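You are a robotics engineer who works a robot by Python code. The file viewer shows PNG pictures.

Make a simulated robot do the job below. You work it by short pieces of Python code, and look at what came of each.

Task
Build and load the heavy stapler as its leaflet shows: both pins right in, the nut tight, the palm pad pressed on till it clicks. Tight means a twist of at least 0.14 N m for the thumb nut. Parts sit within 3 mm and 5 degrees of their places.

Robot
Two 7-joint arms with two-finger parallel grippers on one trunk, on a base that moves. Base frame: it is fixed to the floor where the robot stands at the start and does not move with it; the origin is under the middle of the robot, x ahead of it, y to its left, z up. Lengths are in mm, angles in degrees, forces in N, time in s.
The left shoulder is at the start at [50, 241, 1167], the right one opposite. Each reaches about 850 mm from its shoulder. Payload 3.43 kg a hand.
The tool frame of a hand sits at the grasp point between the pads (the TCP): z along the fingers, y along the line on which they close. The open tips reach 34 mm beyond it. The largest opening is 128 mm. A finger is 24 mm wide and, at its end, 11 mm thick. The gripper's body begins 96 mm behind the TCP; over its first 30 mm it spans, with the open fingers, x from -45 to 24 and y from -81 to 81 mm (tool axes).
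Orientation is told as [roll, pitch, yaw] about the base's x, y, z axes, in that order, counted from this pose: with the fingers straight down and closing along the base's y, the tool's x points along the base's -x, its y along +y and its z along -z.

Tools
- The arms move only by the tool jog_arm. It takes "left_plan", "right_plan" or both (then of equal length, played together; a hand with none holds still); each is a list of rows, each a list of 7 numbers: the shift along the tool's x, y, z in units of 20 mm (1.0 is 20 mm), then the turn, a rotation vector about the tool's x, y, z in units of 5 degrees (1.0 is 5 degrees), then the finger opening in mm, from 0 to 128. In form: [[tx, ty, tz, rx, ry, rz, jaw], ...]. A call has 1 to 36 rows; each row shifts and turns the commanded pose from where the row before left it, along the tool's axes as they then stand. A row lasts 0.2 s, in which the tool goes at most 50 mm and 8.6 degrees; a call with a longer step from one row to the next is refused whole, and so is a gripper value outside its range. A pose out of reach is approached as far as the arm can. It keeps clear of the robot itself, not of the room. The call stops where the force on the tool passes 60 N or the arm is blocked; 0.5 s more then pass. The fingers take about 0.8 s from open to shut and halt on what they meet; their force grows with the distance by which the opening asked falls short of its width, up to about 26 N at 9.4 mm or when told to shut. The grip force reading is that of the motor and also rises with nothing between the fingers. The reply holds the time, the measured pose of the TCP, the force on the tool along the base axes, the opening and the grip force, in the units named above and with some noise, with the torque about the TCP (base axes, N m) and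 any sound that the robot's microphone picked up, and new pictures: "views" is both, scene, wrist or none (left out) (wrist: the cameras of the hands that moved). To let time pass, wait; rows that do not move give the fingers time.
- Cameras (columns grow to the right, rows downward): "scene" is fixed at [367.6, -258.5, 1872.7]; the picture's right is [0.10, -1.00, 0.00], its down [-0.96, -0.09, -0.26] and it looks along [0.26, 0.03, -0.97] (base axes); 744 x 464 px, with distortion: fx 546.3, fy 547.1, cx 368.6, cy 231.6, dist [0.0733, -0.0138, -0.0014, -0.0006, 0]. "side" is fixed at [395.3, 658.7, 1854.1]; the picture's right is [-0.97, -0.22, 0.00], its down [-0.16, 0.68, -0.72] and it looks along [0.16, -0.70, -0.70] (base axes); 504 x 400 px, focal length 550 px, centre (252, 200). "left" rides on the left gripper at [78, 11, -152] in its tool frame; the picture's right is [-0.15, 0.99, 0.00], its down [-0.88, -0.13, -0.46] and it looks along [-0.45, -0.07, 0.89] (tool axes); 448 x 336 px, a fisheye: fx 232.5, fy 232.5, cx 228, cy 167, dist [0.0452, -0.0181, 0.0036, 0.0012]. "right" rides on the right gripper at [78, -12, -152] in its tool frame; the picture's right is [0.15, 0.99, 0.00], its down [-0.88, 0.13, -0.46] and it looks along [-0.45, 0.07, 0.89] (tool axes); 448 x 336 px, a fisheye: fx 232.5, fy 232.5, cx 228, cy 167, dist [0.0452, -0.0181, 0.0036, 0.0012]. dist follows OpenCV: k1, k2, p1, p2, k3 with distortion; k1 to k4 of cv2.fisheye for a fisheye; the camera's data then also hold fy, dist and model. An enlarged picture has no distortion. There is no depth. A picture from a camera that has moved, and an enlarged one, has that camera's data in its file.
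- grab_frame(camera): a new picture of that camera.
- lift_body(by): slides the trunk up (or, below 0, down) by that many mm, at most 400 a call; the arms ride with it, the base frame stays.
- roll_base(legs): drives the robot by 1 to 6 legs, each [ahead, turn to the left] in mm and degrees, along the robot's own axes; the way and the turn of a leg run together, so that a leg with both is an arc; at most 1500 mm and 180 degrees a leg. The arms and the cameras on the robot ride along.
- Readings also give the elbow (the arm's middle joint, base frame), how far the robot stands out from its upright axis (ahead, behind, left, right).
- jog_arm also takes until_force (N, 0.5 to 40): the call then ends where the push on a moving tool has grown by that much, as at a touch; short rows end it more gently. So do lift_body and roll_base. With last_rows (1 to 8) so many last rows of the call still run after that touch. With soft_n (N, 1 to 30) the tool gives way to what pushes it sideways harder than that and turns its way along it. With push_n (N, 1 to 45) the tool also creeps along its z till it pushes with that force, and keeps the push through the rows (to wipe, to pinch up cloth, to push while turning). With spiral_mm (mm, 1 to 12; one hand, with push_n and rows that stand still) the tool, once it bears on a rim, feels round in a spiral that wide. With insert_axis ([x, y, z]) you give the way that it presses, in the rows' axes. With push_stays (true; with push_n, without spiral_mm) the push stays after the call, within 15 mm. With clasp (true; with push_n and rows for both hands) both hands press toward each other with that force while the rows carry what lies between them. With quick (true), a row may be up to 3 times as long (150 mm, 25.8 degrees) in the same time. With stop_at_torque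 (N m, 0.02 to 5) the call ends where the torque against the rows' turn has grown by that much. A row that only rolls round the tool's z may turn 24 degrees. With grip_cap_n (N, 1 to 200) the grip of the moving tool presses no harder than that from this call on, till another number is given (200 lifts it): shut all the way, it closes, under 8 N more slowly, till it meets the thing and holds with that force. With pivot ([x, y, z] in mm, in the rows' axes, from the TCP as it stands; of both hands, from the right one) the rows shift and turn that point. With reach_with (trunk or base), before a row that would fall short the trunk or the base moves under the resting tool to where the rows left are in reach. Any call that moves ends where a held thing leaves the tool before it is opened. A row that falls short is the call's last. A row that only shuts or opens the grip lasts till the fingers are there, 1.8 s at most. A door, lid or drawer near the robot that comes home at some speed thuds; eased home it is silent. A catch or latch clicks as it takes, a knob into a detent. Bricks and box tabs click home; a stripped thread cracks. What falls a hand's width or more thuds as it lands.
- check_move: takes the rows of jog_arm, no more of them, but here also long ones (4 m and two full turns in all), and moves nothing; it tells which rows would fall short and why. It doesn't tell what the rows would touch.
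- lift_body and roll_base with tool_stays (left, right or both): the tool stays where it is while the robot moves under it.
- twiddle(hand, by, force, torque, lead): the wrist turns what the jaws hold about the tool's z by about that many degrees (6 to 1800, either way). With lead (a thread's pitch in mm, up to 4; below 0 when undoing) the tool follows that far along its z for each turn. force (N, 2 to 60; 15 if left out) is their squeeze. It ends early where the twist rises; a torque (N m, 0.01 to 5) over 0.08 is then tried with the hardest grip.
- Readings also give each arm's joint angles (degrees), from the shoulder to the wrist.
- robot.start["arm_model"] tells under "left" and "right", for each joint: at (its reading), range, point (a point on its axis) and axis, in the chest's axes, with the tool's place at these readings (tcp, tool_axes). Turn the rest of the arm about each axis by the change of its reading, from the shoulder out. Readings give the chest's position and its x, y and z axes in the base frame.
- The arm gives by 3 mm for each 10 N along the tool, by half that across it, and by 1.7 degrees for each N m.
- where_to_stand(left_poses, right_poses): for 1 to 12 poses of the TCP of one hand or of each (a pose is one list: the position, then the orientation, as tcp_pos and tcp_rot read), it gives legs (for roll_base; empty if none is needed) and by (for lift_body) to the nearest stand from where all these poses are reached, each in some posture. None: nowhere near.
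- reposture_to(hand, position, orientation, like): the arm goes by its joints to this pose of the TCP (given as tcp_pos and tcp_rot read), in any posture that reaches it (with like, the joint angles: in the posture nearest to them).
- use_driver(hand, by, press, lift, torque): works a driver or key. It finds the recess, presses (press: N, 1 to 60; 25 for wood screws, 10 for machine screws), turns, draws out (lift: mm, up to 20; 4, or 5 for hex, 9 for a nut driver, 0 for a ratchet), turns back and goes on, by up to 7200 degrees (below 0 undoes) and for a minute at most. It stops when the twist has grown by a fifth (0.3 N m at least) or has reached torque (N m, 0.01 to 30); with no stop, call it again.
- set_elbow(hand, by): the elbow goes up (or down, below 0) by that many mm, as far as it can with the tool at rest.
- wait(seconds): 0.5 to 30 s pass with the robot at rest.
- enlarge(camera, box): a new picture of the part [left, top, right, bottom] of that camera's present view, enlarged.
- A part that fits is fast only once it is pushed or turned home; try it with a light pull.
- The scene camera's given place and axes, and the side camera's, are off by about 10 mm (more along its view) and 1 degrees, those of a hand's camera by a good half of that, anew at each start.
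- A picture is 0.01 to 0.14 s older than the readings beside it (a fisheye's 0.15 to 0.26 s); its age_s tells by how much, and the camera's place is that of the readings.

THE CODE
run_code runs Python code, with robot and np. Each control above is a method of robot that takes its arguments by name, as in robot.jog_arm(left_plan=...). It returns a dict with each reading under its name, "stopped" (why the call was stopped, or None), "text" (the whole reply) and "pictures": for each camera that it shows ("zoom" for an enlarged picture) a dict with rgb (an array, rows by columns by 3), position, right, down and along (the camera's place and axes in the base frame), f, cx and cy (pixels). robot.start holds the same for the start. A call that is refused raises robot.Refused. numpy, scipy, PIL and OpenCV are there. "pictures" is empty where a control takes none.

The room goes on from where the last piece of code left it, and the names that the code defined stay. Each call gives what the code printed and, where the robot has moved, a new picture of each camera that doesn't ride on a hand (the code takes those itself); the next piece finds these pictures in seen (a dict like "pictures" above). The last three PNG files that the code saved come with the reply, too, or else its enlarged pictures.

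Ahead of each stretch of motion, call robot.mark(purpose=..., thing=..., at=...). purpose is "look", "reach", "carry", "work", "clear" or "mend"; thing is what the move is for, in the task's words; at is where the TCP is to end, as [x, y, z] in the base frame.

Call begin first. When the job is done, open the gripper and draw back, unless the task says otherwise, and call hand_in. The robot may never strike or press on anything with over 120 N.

Request:
begin()

```text
The code runs in /workdir/runs/start0.
clock: 0.0
left_tcp_pos: [439.6, 15.2, 1170.3]
left_tcp_rot: [0.0, 0.0, 0.0]
left_wrist_force: [0.0, -0.1, 1.4]
left_torque: [0.0, -0.04, -0.04]
left_opening: 128.0
left_finger_force: 0.1
left_joint angles: [115.5, 9.6, -80.9, 74.2, -68.3, 108.8, -109.8]
left_elbow: [325.8, 274.2, 1303.0]
right_tcp_pos: [457.5, -403.6, 1154.4]
right_tcp_rot: [0.0, -0.1, 0.0]
right_wrist_force: [0.0, 0.1, 0.4]
right_torque: [0.01, -0.02, 0.01]
right_opening: 128.1
right_finger_force: 0.0
right_joint angles: [106.7, -18.3, 71.8, 80.2, 77.0, 115.2, 112.7]
right_elbow: [336.0, -163.4, 1258.6]
trunk travel left (down, up): [-338.0, 63.0]
robot x, y, heading: [2.2, 0.9, 0.0]
stands out: [503.0, 280.0, 338.0, 484.0]
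chest position: [0.1, 0.2, 1166.5]
chest axes: [[1.0, 0.0, 0.0], [0.0, 1.0, 0.0], [0.0, 0.0, 1.0]]
at 0 s; pictures: scene, side
```

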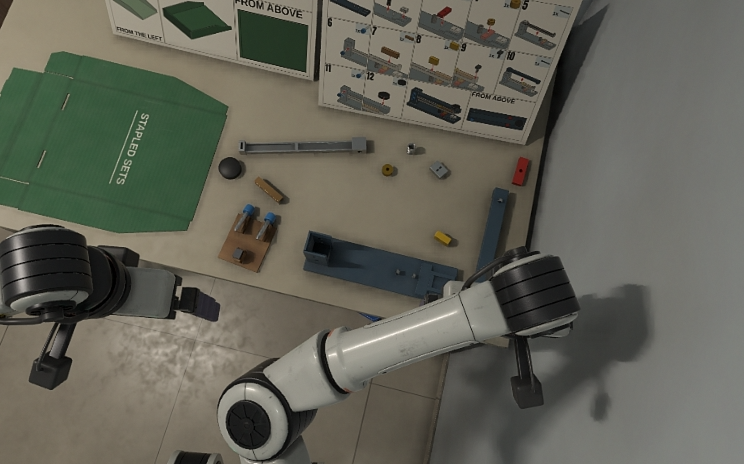

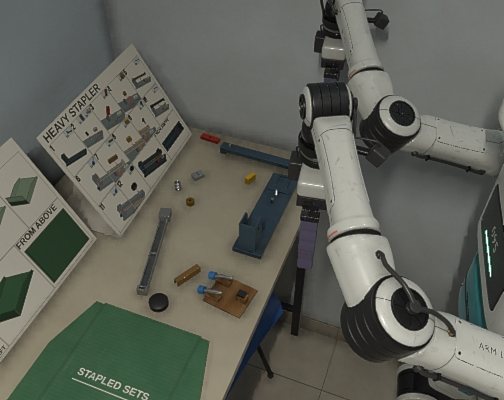

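```python
from PIL import Image
import cv2
print(robot.start.keys())
print(robot.start['text'])
def save(p,name,scale=1):
    im=Image.fromarray(p['rgb'] if isinstance(p,dict) else p)
    if scale!=1: im=im.resize((int(im.width*scale),int(im.height*scale)),Image.LANCZOS)
    im.save(name)
r=robot.enlarge(camera='side',box=[30,35,200,240]); save(r['pictures']['zoom'],'a.png'); print({k:v for k,v in r['pictures']['zoom'].items() if k!='rgb'}, r['pictures']['zoom']['rgb'].shape)
r=robot.enlarge(camera='scene',box=[315,0,585,150]); save(r['pictures']['zoom'],'b.png'); print({k:v for k,v in r['pictures']['zoom'].items() if k!='rgb'}, r['pictures']['zoom']['rgb'].shape)
r=robot.enlarge(camera='scene',box=[200,110,550,320]); save(r['pictures']['zoom'],'c.png')
```

```text
dict_keys(['stopped', 'text', 'clock', 'left_tcp_pos', 'left_tcp_rot', 'left_wrist_force', 'left_torque', 'left_opening', 'left_finger_force', 'left_joint angles', 'left_elbow', 'right_tcp_pos', 'right_tcp_rot', 'right_wrist_force', 'right_torque', 'right_opening', 'right_finger_force', 'right_joint angles', 'right_elbow', 'trunk travel left (down, up)', 'robot x, y, heading', 'stands out', 'chest position', 'chest axes', 'pictures', 'arm_model'])
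clock: 0.0
left_tcp_pos: [439.6, 15.2, 1170.3]
left_tcp_rot: [0.0, 0.0, 0.0]
left_wrist_force: [0.0, -0.1, 1.4]
left_torque: [0.0, -0.04, -0.04]
left_opening: 128.0
left_finger_force: 0.1
left_joint angles: [115.5, 9.6, -80.9, 74.2, -68.3, 108.8, -109.8]
left_elbow: [325.8, 274.2, 1303.0]
right_tcp_pos: [457.5, -403.6, 1154.4]
right_tcp_rot: [0.0, -0.1, 0.0]
right_wrist_force: [0.0, 0.1, 0.4]
right_torque: [0.01, -0.02, 0.01]
right_opening: 128.1
right_finger_force: 0.0
right_joint angles: [106.7, -18.3, 71.8, 80.2, 77.0, 115.2, 112.7]
right_elbow: [336.0, -163.4, 1258.6]
trunk travel left (down, up): [-338.0, 63.0]
robot x, y, heading: [2.2, 0.9, 0.0]
stands out: [503.0, 280.0, 338.0, 484.0]
chest position: [0.1, 0.2, 1166.5]
chest axes: [[1.0, 0.0, 0.0], [0.0, 1.0, 0.0], [0.0, 0.0, 1.0]]
{'position': array([ 395.3,  658.7, 1854.1]), 'right': array([-0.9746, -0.2239,  0.    ]), 'down': array([-0.1561,  0.6793, -0.717 ]), 'along': array([ 0.1606, -0.6988, -0.697 ]), 'f': 1072.2, 'cx': 491.7, 'cy': 322.0, 'age_s': 0.129} (400, 504, 3)
{'position': array([ 367.6, -258.5, 1872.7]), 'right': array([ 0.098 , -0.9952,  0.    ]), 'down': array([-0.9608, -0.0947, -0.2604]), 'along': array([ 0.2592,  0.0255, -0.9655]), 'f': 1520.7, 'cx': 148.8, 'cy': 643.5, 'age_s': 0.11} (462, 744, 3)
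at 0 s; pictures: a.png, b.png, c.png
```

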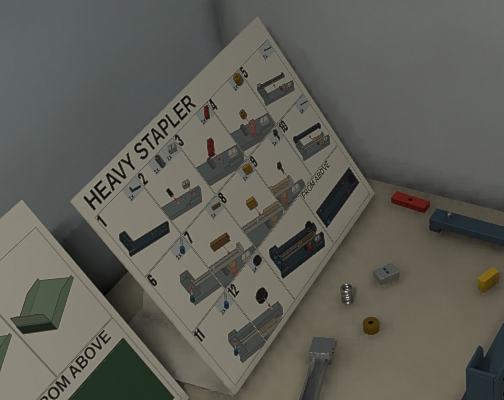

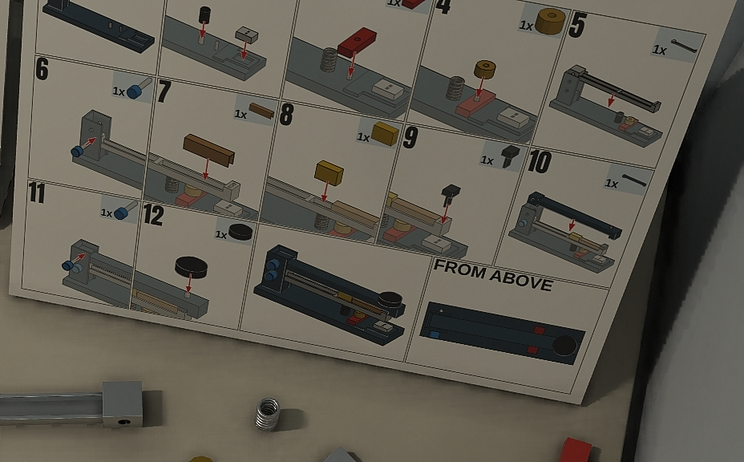

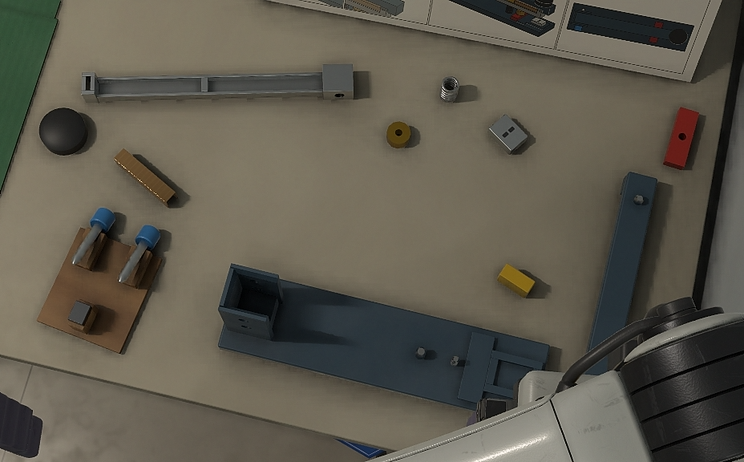

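```python
def zoom(cam,box,name,scale=1):
    r=robot.enlarge(camera=cam,box=box); p=r['pictures']['zoom']; save(p,name,scale); return p
zoom('scene',[320,0,444,77],'a.png',1.7)
zoom('scene',[420,0,544,77],'b.png',1.7)
zoom('scene',[315,55,439,132],'c.png',1.7)
```

```text
at 0 s; pictures: a.png, b.png, c.png
```

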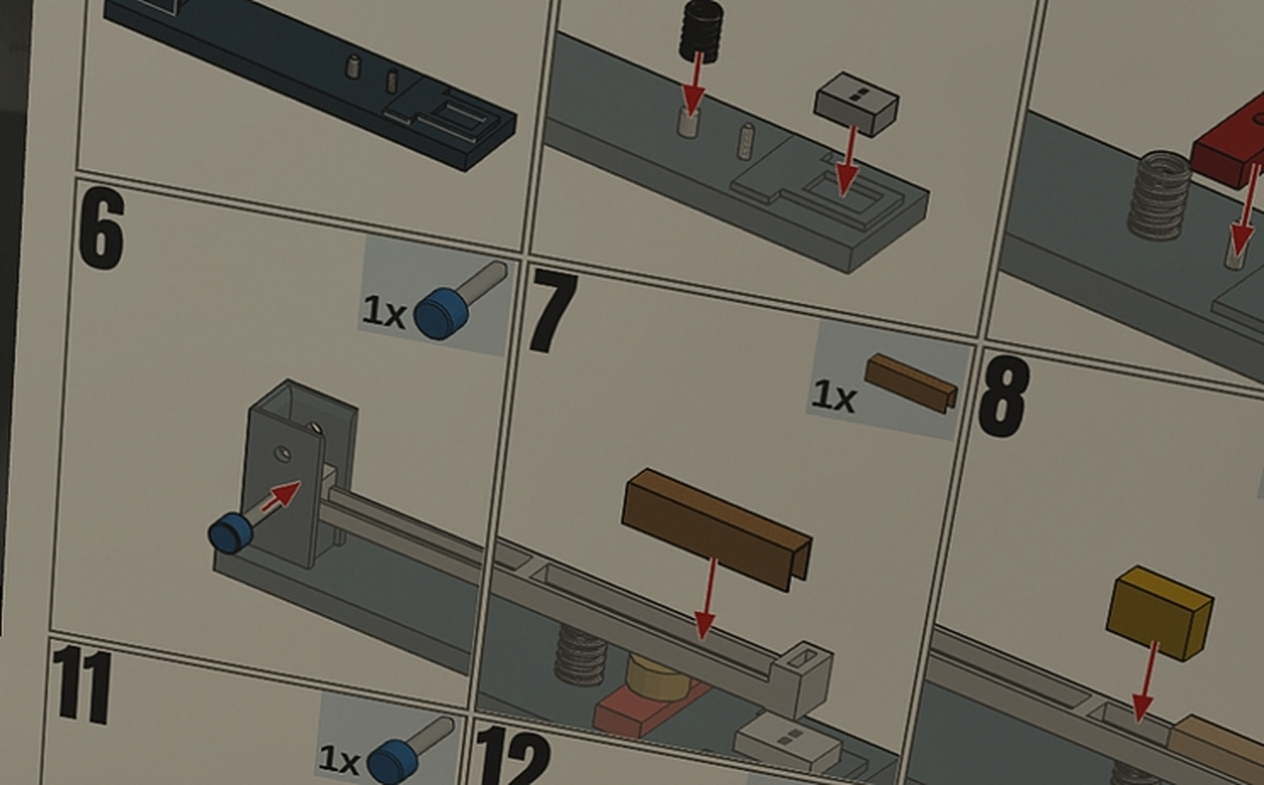

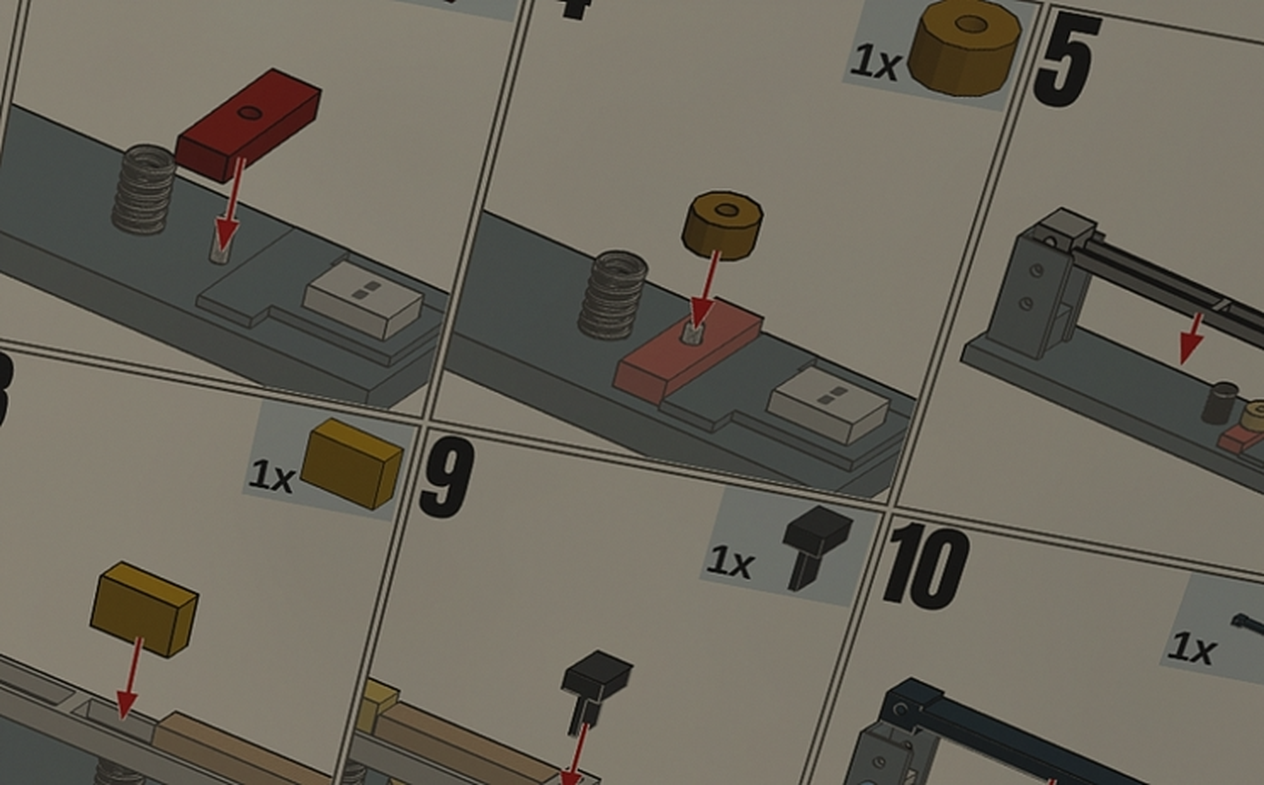

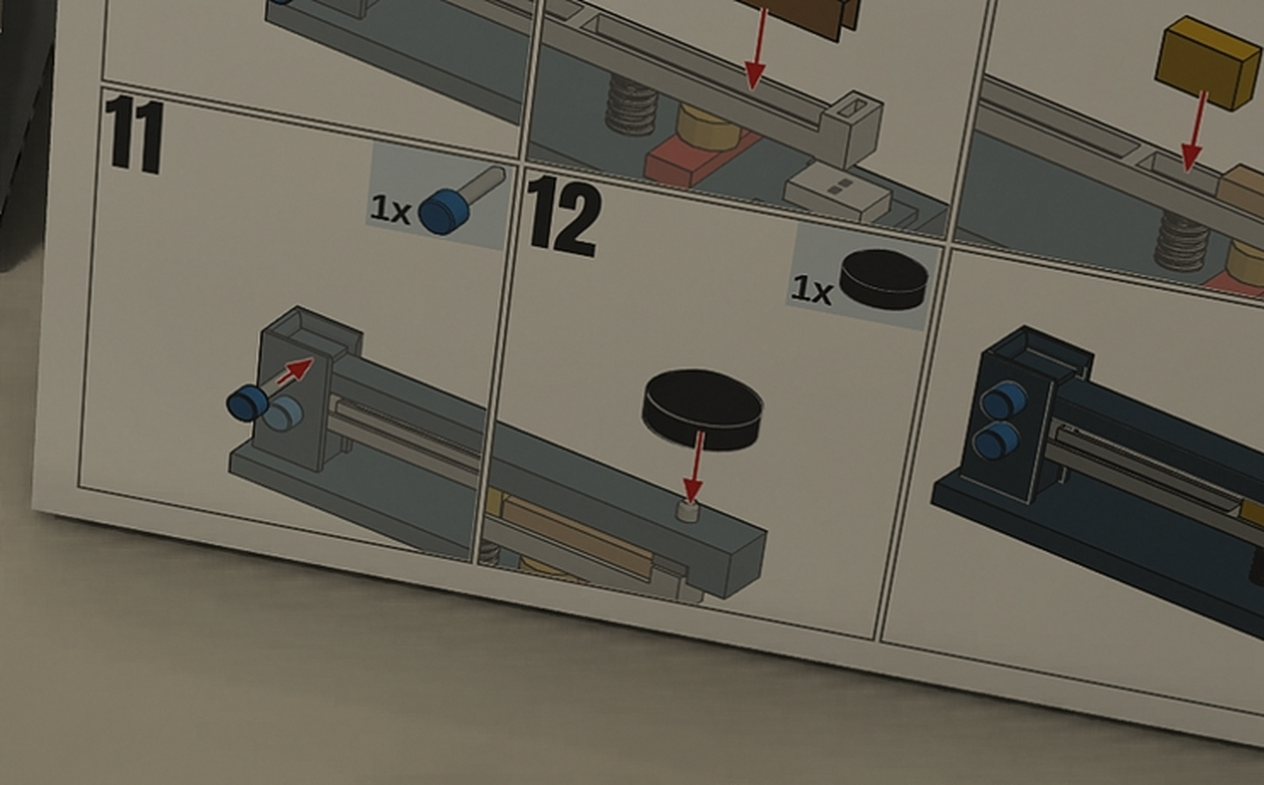

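```python
zoom('scene',[400,70,535,147],'a.png',1.7)
zoom('side',[42,100,126,176],'b.png',2.4)
zoom('side',[85,55,169,122],'c.png',2.4)
```

```text
at 0 s; pictures: a.png, b.png, c.png
```

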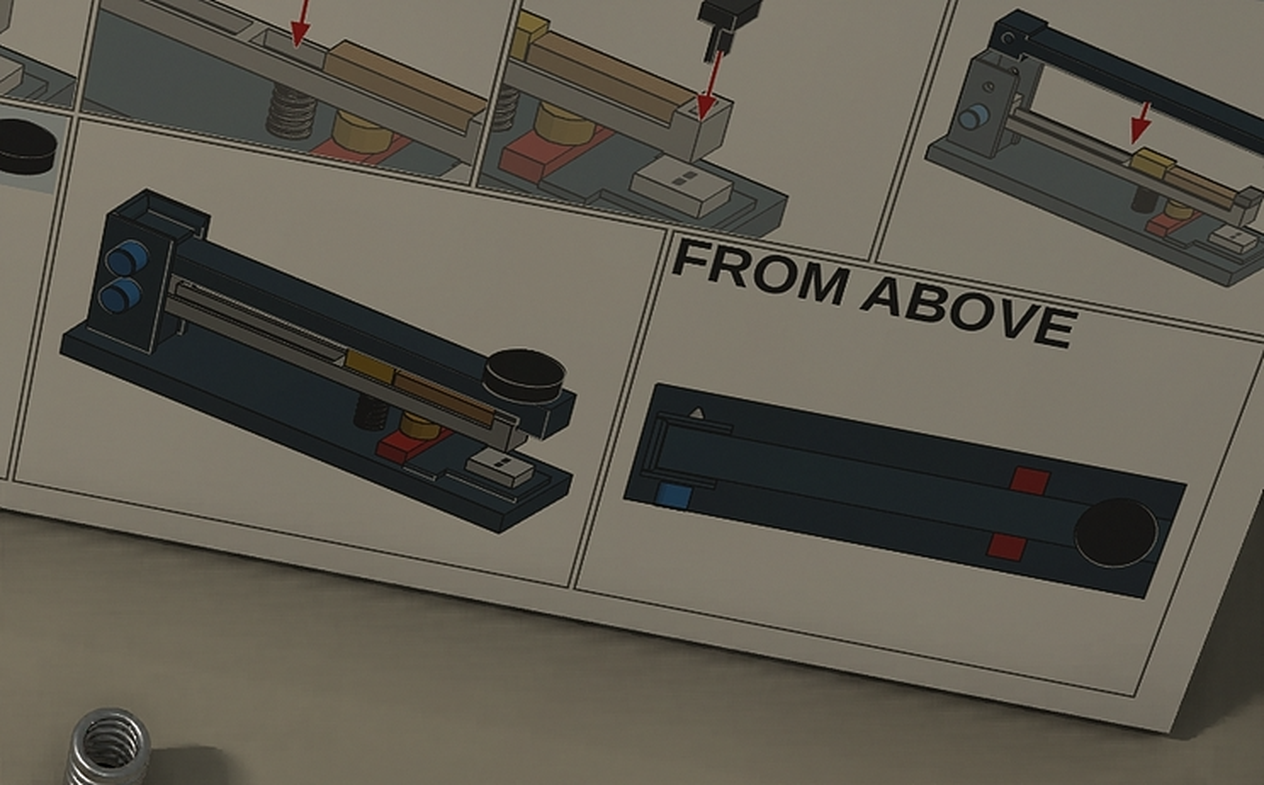

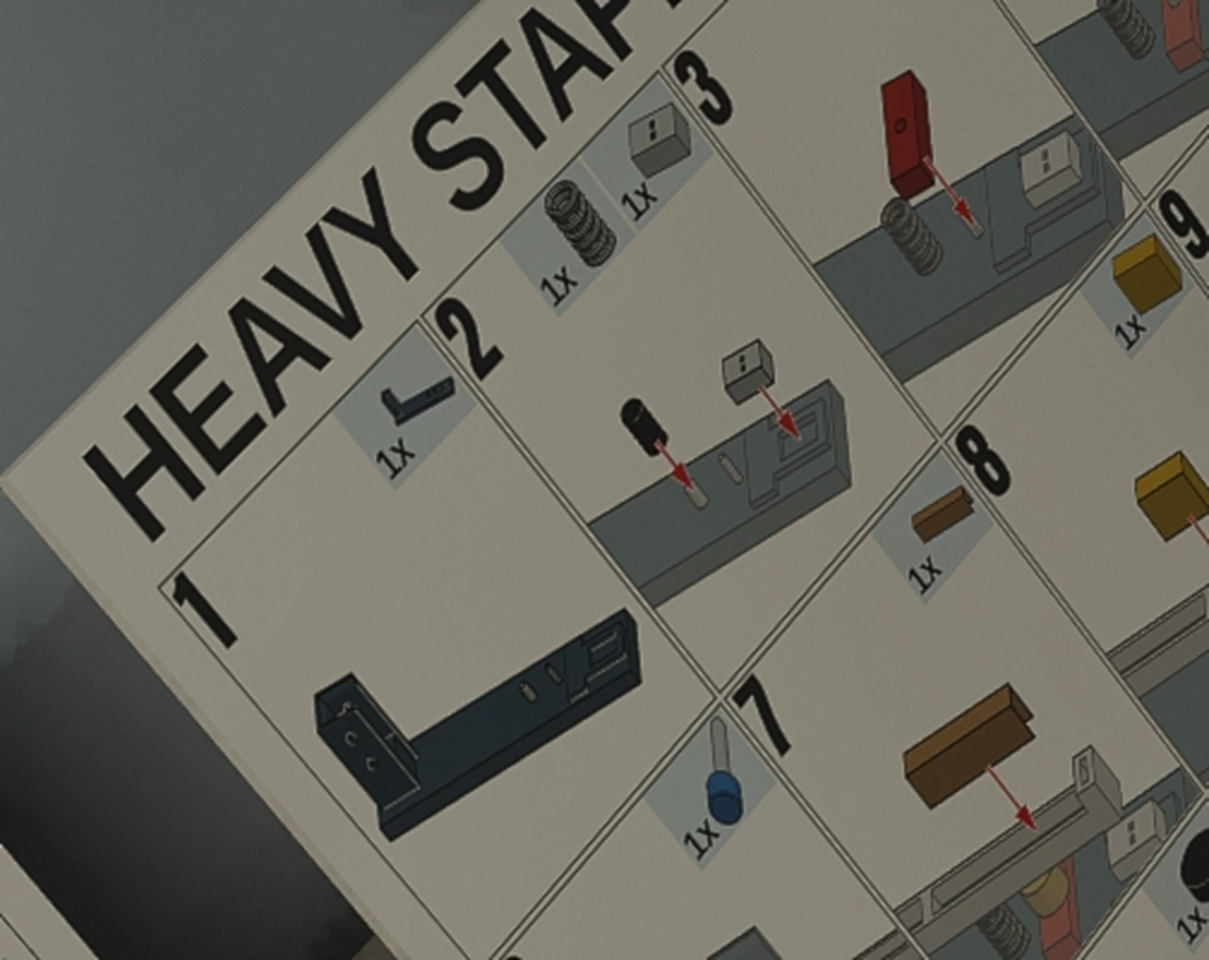

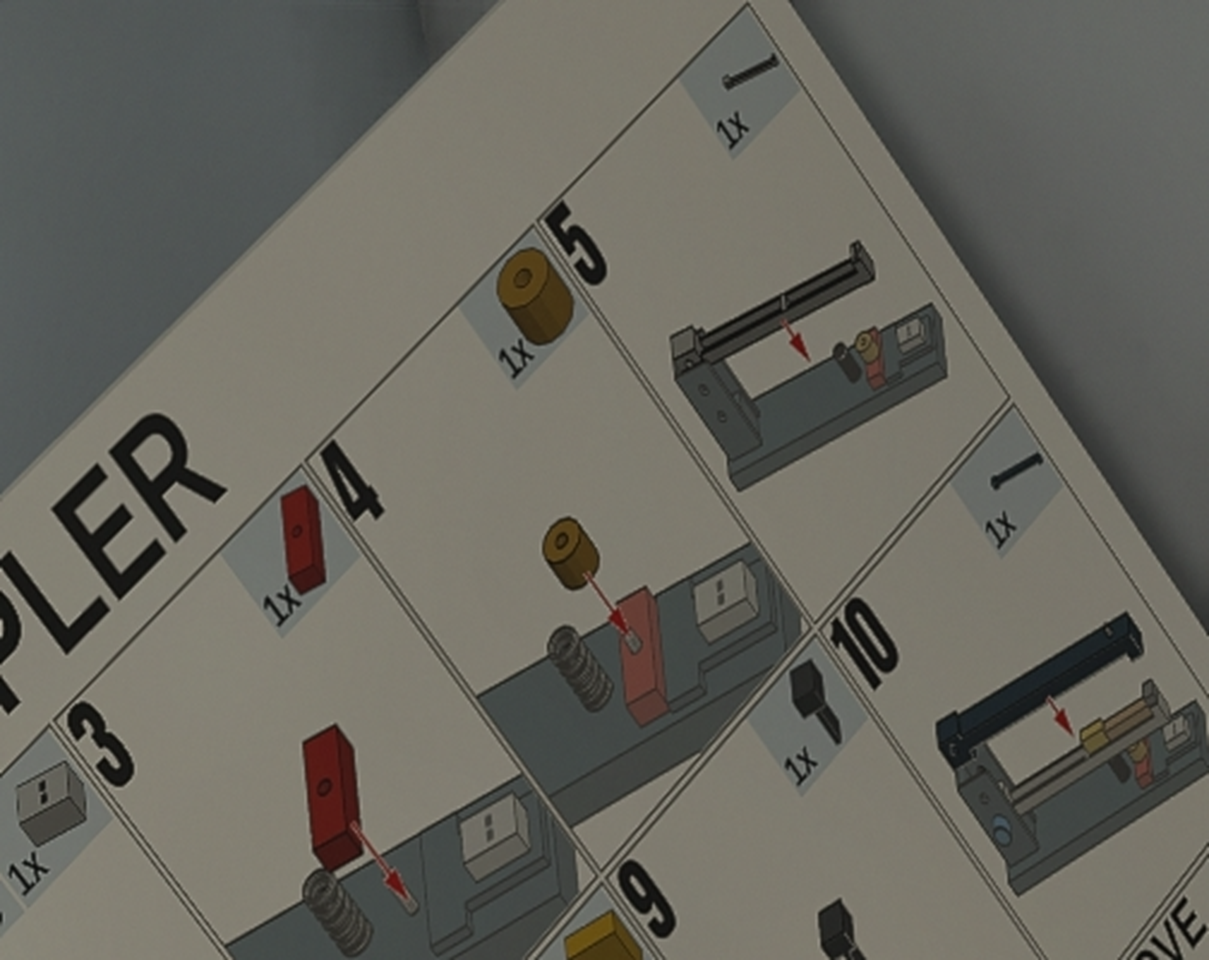

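```python
Z={}
Z['s1']=zoom('scene',[200,195,324,280],'a.png',1.7)
Z['s2']=zoom('scene',[290,215,414,300],'b.png',1.7)
Z['s3']=zoom('scene',[380,225,504,305],'c.png',1.7)
```

```text
at 0 s; pictures: a.png, b.png, c.png
```

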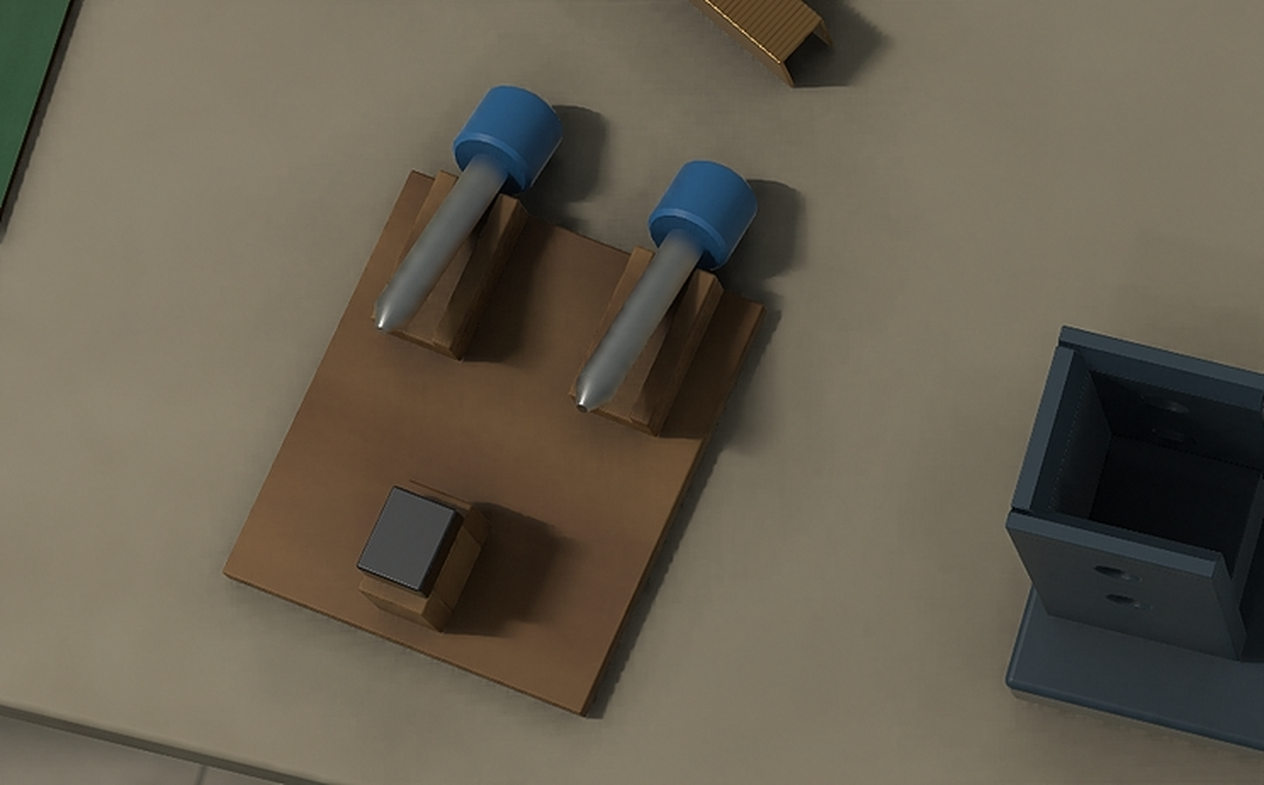

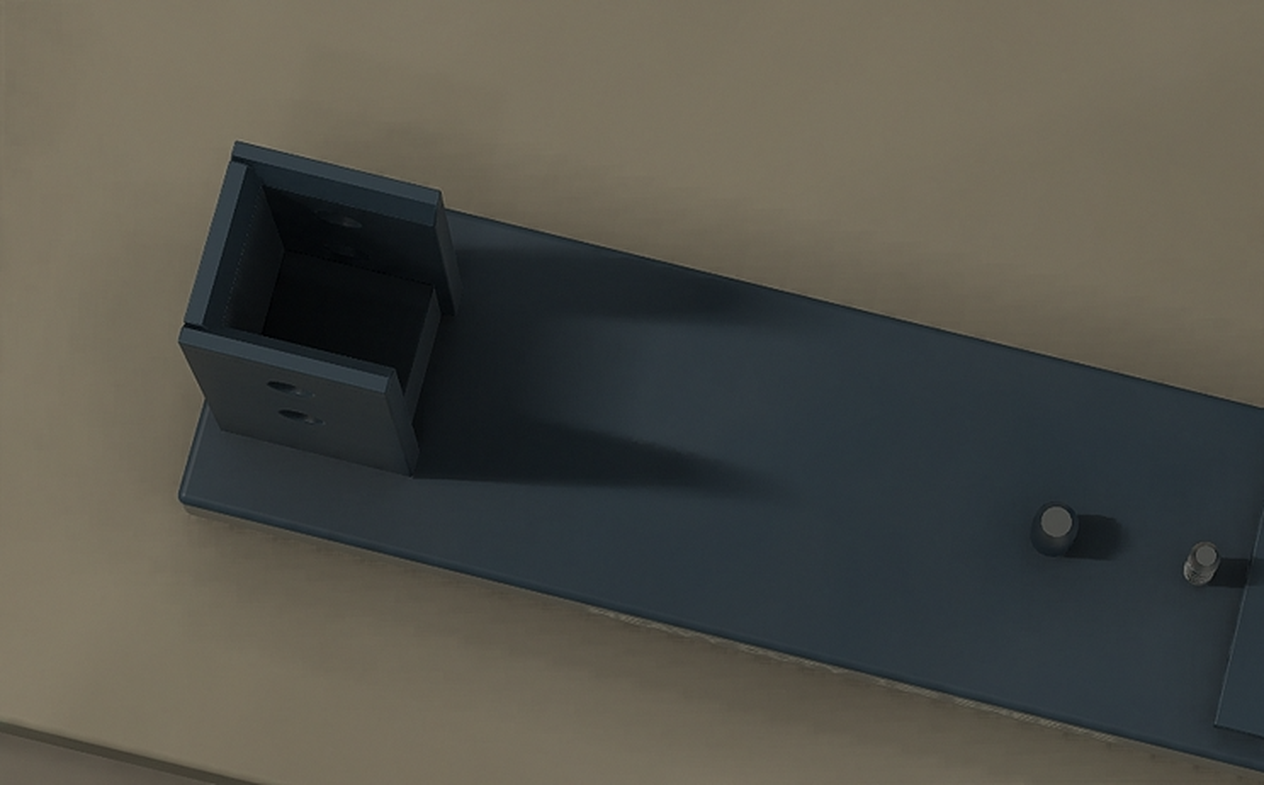

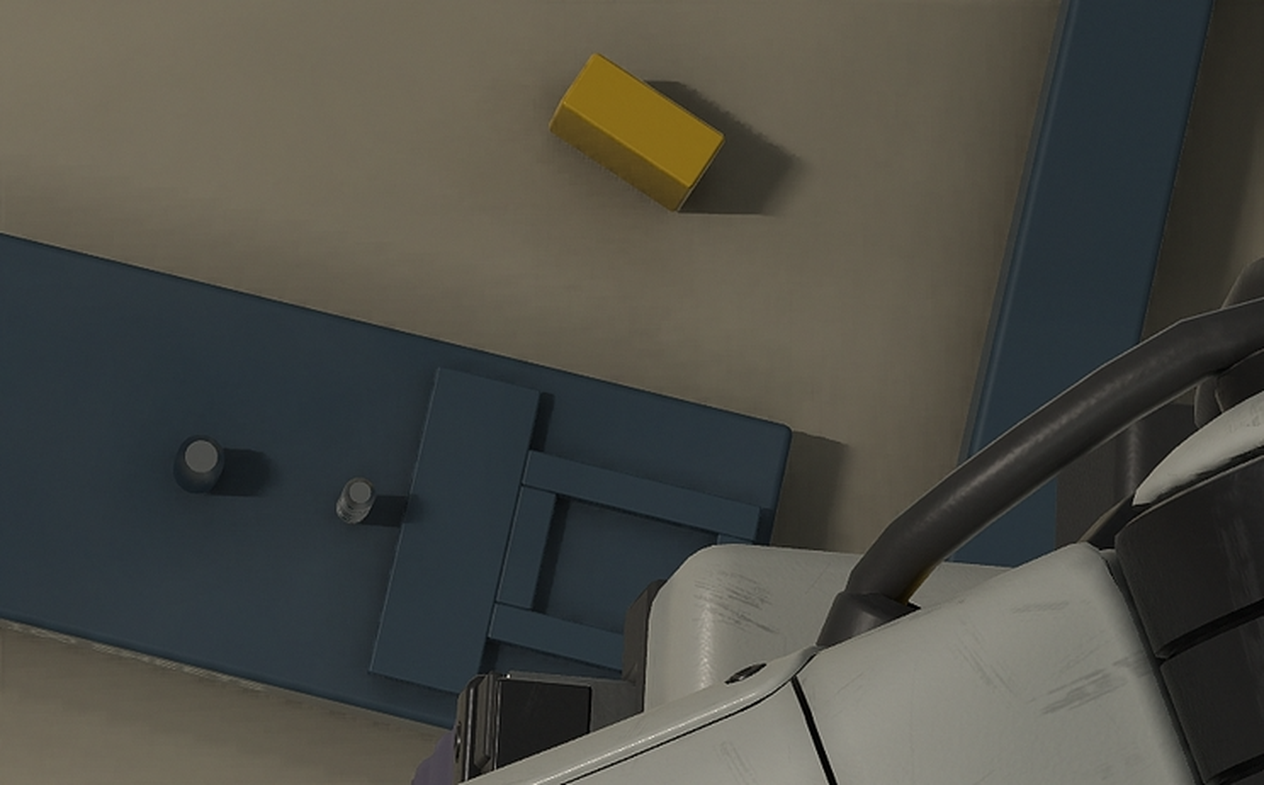

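```python
Z['s4']=zoom('scene',[205,130,329,210],'a.png',1.7)
Z['s5']=zoom('scene',[335,120,459,197],'b.png',1.7)
Z['s6']=zoom('scene',[440,148,564,225],'c.png',1.7)
```

```text
at 0 s; pictures: a.png, b.png, c.png
```

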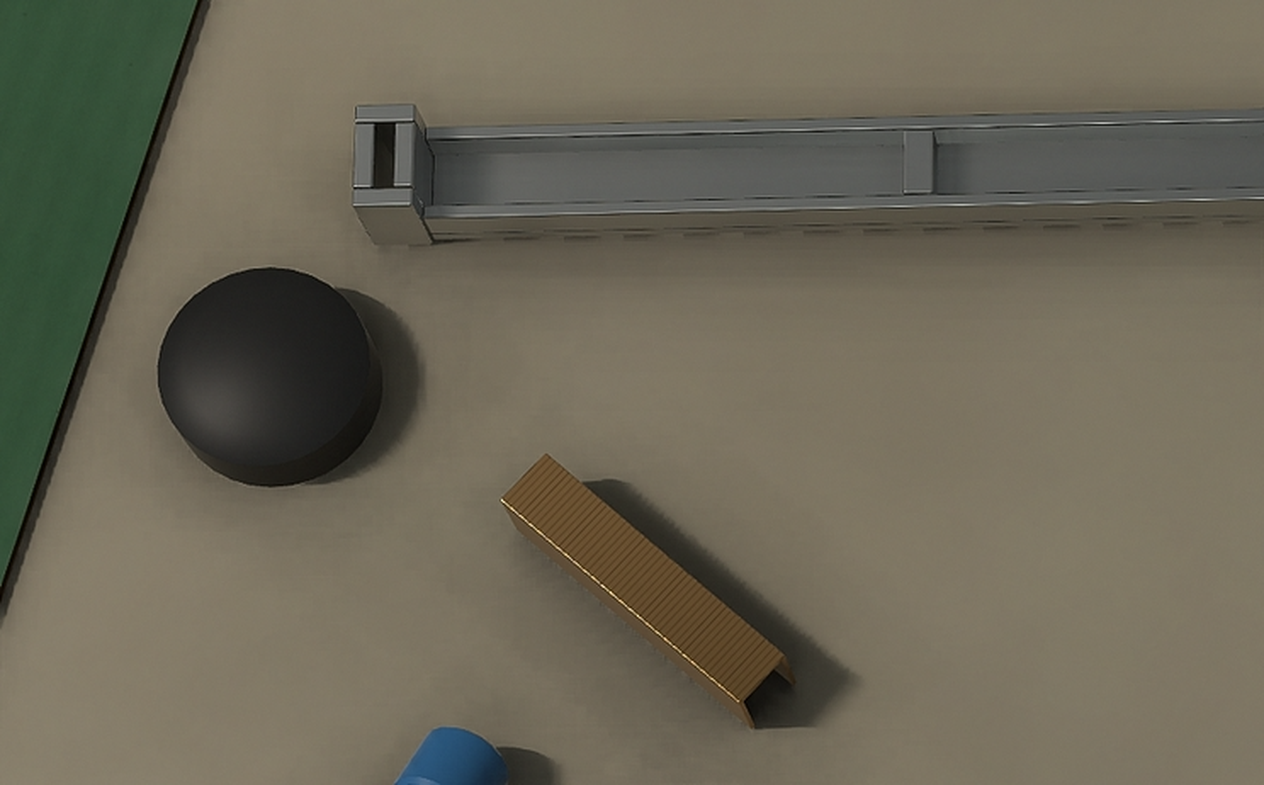

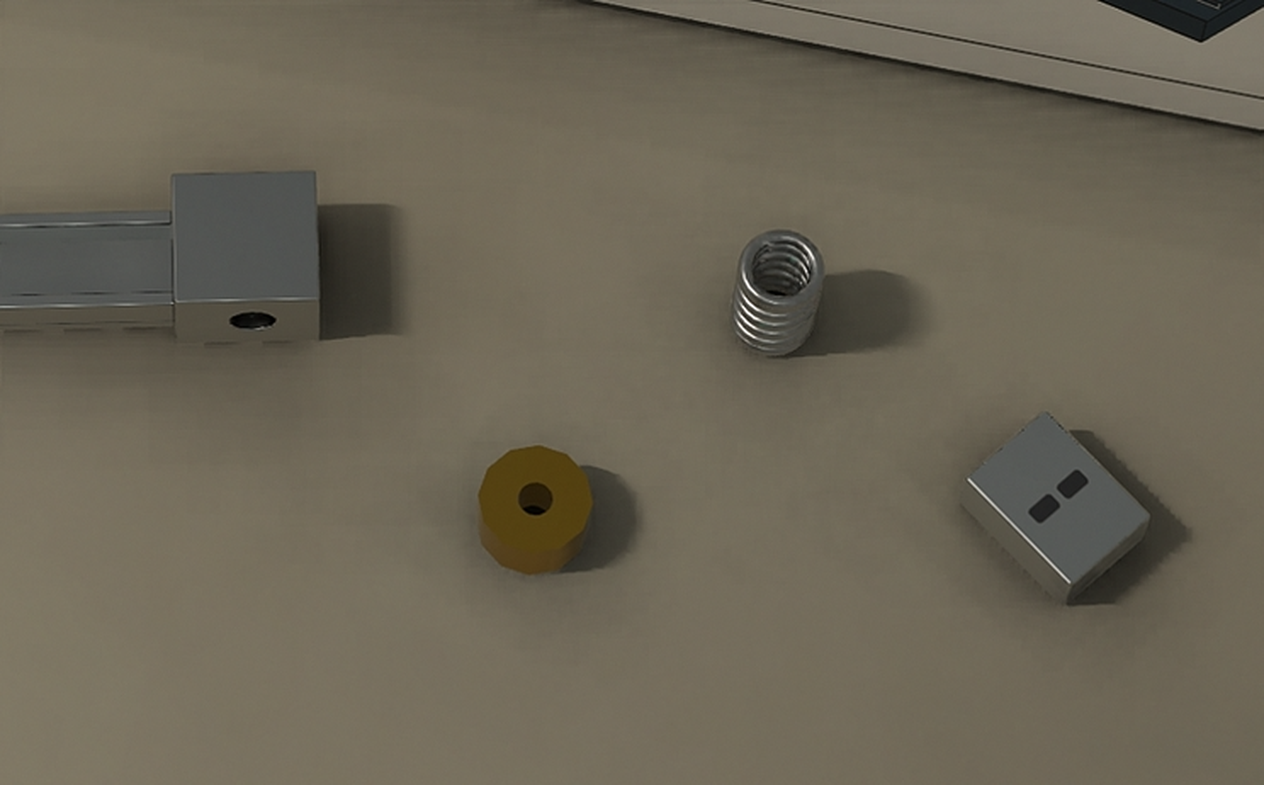

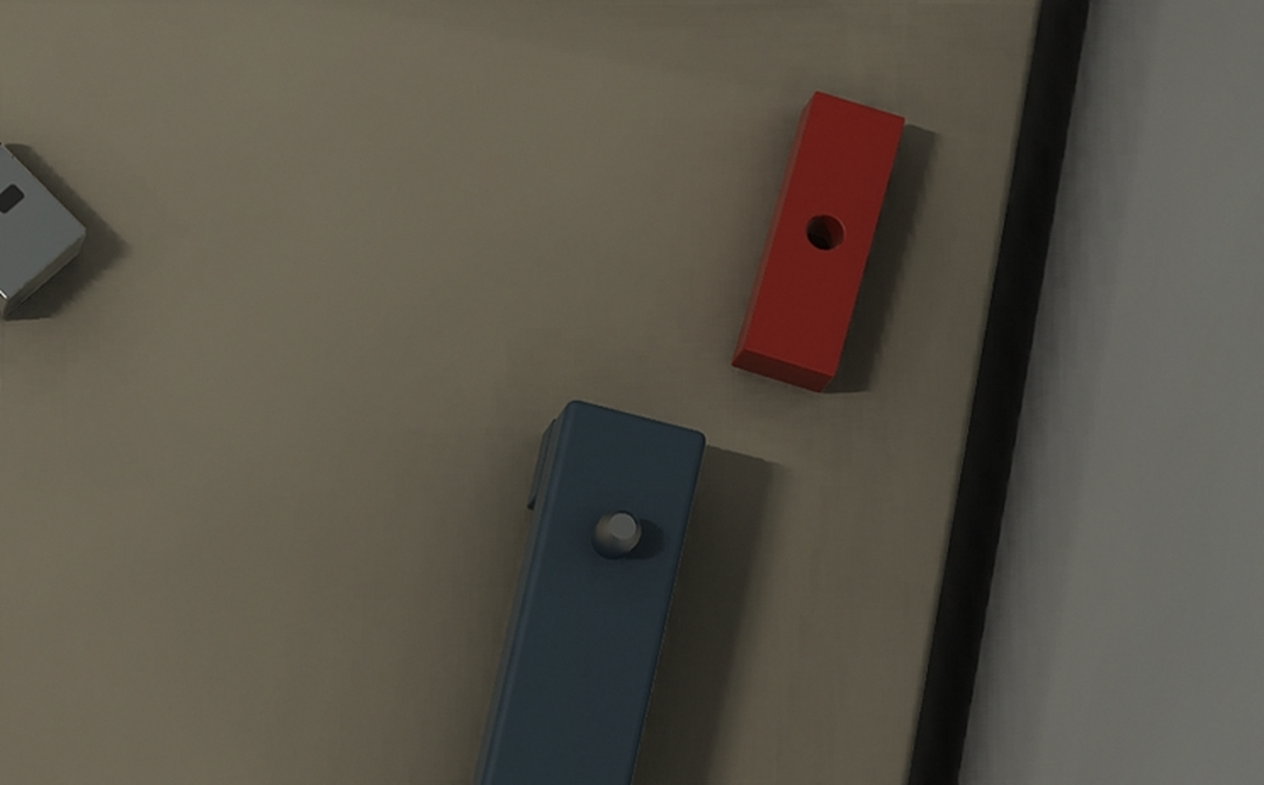

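```python
Z['d1']=zoom('side',[175,255,259,322],'a.png',2.4)
Z['d2']=zoom('side',[210,195,294,262],'b.png',2.4)
Z['d3']=zoom('side',[215,138,299,205],'c.png',2.4)
```

```text
at 0 s; pictures: a.png, b.png, c.png
```

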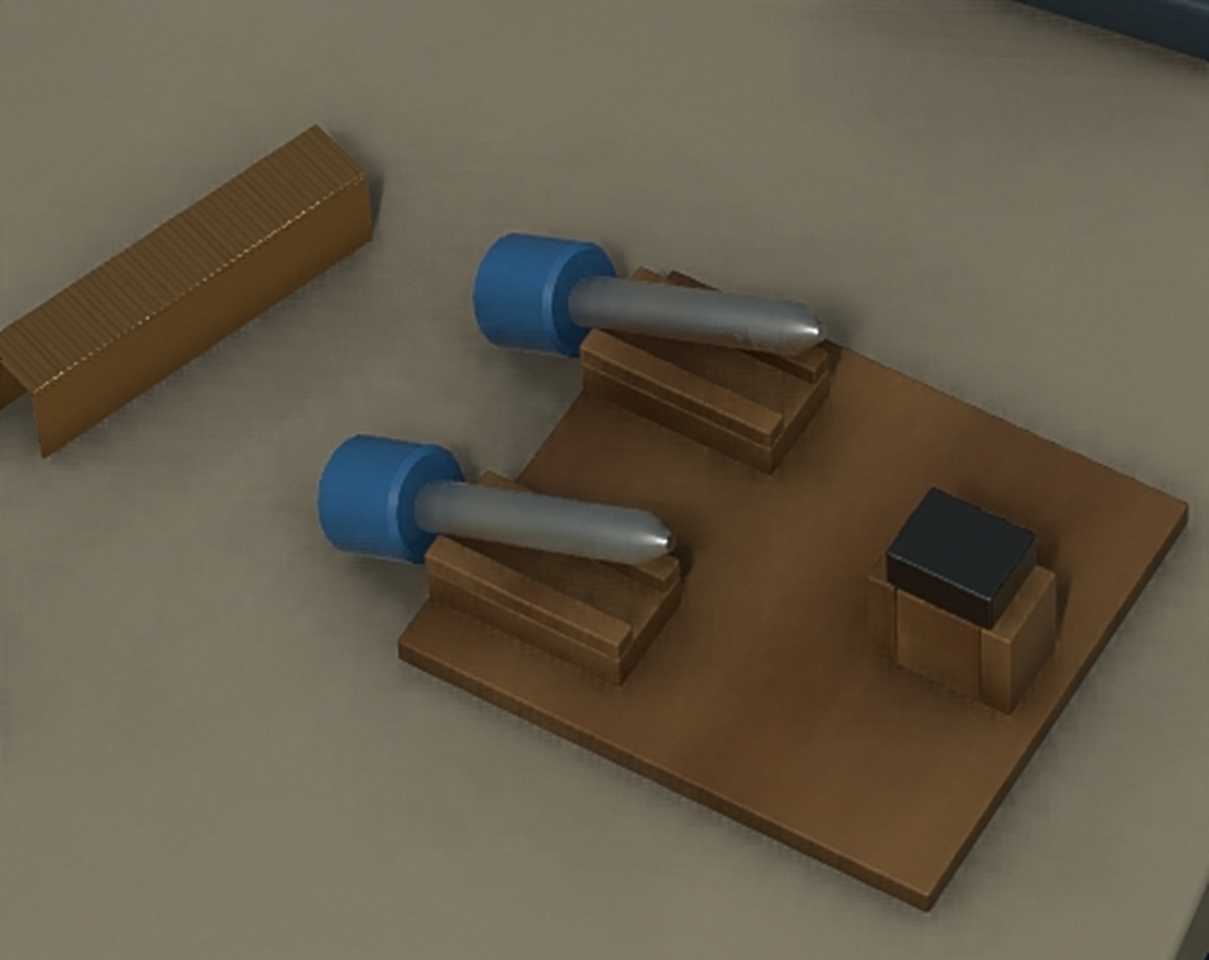

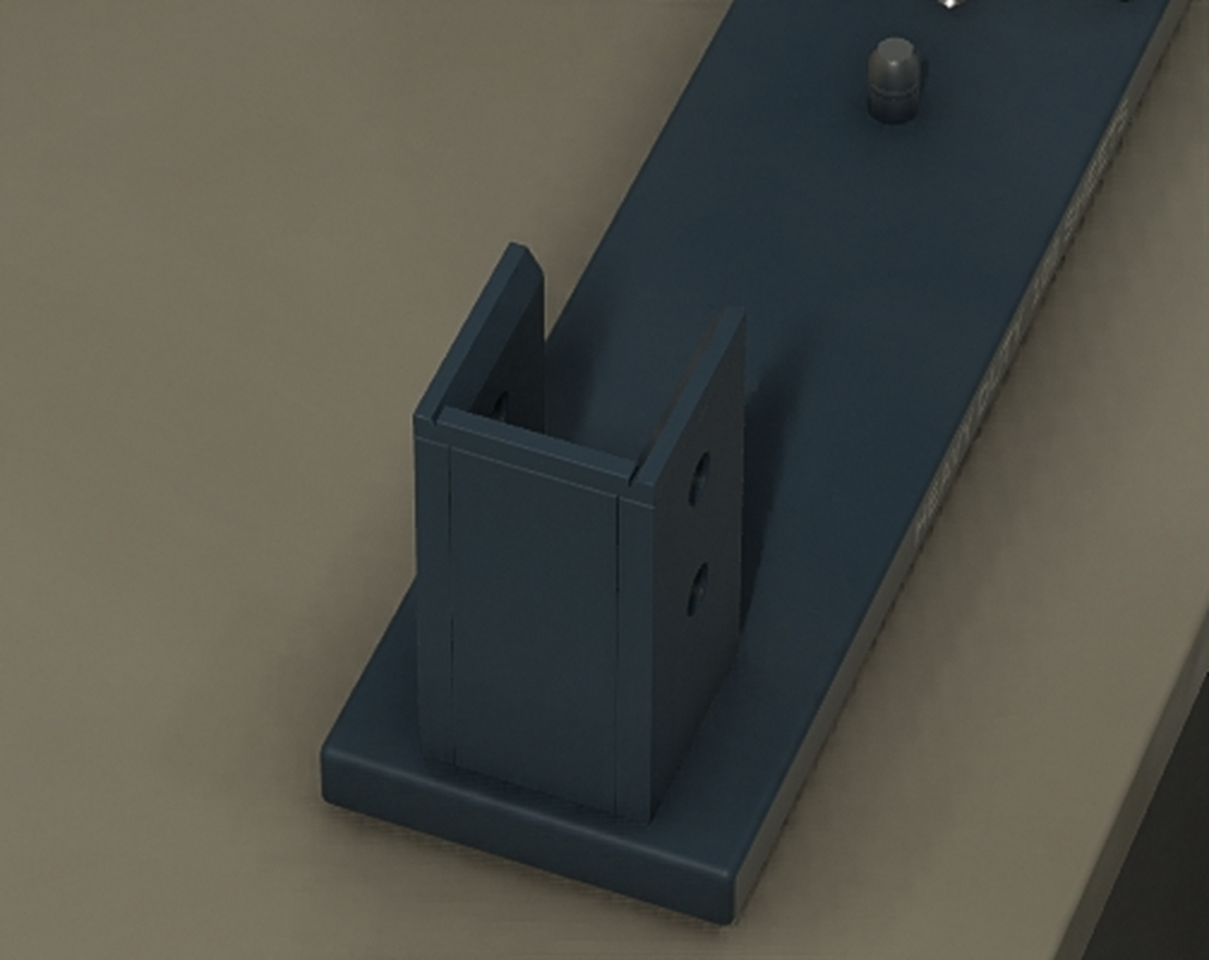

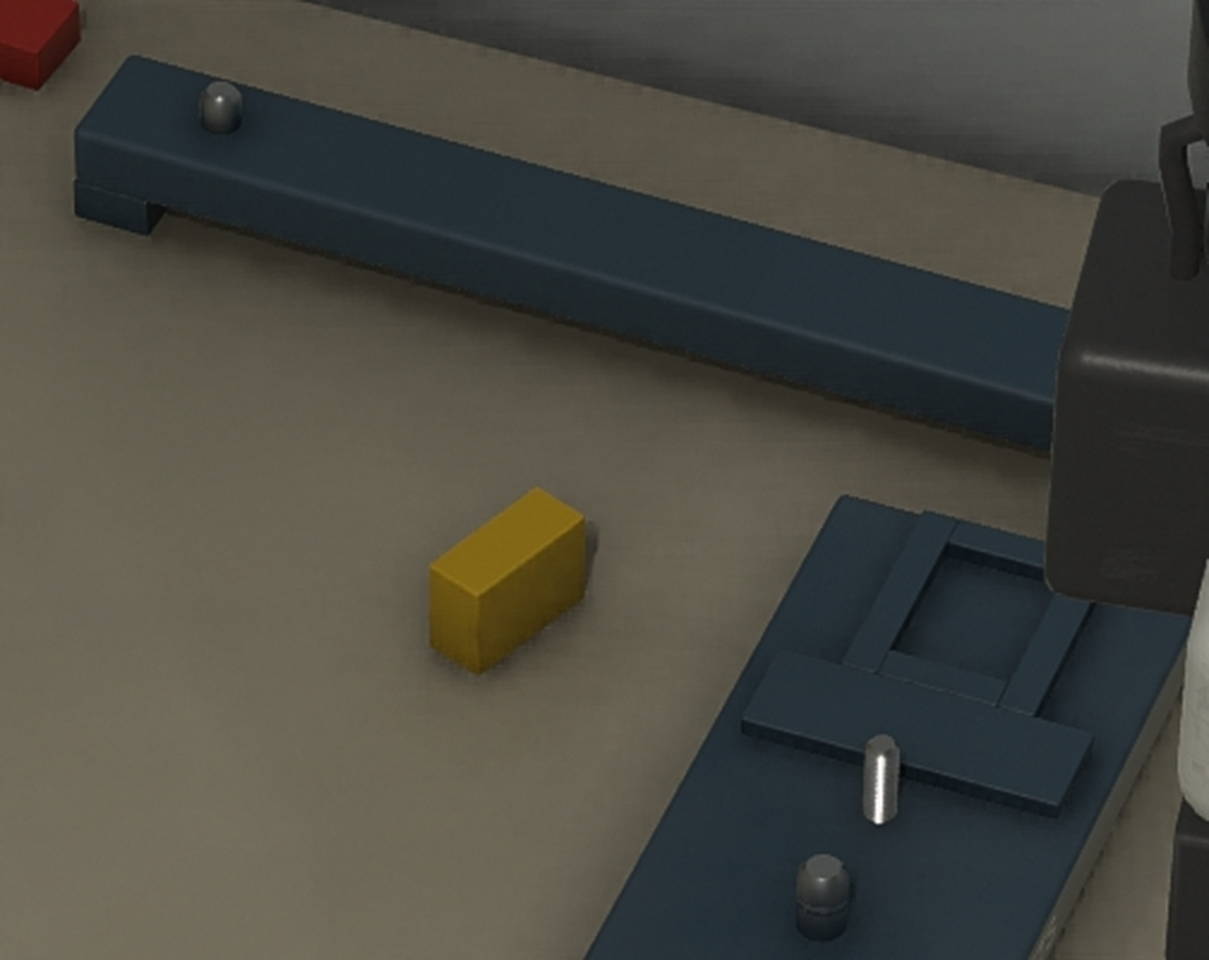

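```python
Z['d4']=zoom('side',[140,160,224,227],'a.png',2.4)
Z['d5']=zoom('side',[120,250,204,317],'b.png',2.4)
Z['d6']=zoom('side',[180,115,264,182],'c.png',2.4)
for k,p in Z.items(): print(k,{a:b for a,b in p.items() if a in('f','cx','cy')},p['rgb'].shape)
print(robot.start['arm_model'])
```

```text
s1 {'f': 2972.8, 'cx': 948.6, 'cy': 198.6} (462, 744, 3)
s2 {'f': 2975.6, 'cx': 462.0, 'cy': 90.0} (462, 744, 3)
s3 {'f': 3161.2, 'cx': -51.3, 'cy': 38.0} (462, 744, 3)
s4 {'f': 3164.4, 'cx': 956.4, 'cy': 585.4} (462, 744, 3)
s5 {'f': 3285.2, 'cx': 201.7, 'cy': 668.0} (462, 744, 3)
s6 {'f': 3286.9, 'cx': -425.1, 'cy': 500.3} (462, 744, 3)
d1 {'f': 3280.6, 'cx': 461.0, 'cy': -328.4} (400, 504, 3)
d2 {'f': 3280.6, 'cx': 252.0, 'cy': 29.9} (400, 504, 3)
d3 {'f': 3280.6, 'cx': 222.1, 'cy': 370.1} (400, 504, 3)
d4 {'f': 3280.6, 'cx': 669.9, 'cy': 238.8} (400, 504, 3)
d5 {'f': 3280.6, 'cx': 789.3, 'cy': -298.5} (400, 504, 3)
d6 {'f': 3280.6, 'cx': 431.1, 'cy': 507.5} (400, 504, 3)
{'left': {'at': [115.53, 9.63, -80.89, 74.17, -68.28, 108.77, -109.77], 'range': [[-66.0, 170.0], [-23.0, 147.0], [-147.0, 147.0], [2.0, 144.0], [-164.0, 164.0], [-115.0, 115.0], [-172.0, 172.0]], 'point': [[50.0, 176.7, 0.0], [50.0, 241.1, 0.0], [132.7, 256.7, 39.5], [327.4, 273.5, 136.0], [374.8, 196.5, 173.9], [440.2, 14.8, 239.6], [440.2, 14.8, 184.6]], 'axis': [[0.0, -1.0, 0.0], [-0.4309, 0.0, 0.9024], [-0.8897, -0.1673, -0.4249], [0.4494, -0.1562, -0.8796], [-0.3204, 0.8909, -0.3219], [0.941, 0.3384, 0.0], [0.0, 0.0, 1.0]], 'slides': [False, False, False, False, False, False, False], 'tcp': [440.2, 14.8, 3.6], 'tool_axes': [[-1.0, -0.0001, 0.0], [-0.0001, 1.0, 0.0], [0.0, 0.0, -1.0]]}, 'right': {'at': [106.71, -18.34, 71.85, 80.17, 77.02, 115.16, 112.68], 'range': [[-66.0, 170.0], [-23.0, 147.0],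 [-147.0, 147.0], [2.0, 144.0], [-164.0, 164.0], [-115.0, 115.0], [-172.0, 172.0]], 'point': [[50.0, -176.8, 0.0], [50.0, -241.2, 0.0], [134.6, -211.9, 25.4], [335.8, -161.7, 92.3], [386.5, -232.6, 137.2], [457.8, -402.9, 223.9], [457.8, -402.9, 168.9]], 'axis': [[0.0, -1.0, 0.0], [0.2875, 0.0, -0.9578], [0.9092, 0.3146, 0.2729], [0.367, -0.2957, -0.882], [0.3492, -0.835, 0.4253], [0.9226, 0.3858, 0.0], [0.0, -0.0001, -1.0]], 'slides': [False, False, False, False, False, False, False], 'tcp': [457.8, -402.9, -12.1], 'tool_axes': [[-1.0, -0.0002, 0.0], [-0.0002, 1.0, -0.0001], [0.0, -0.0001, -1.0]]}}
at 0 s; pictures: a.png, b.png, c.png
```

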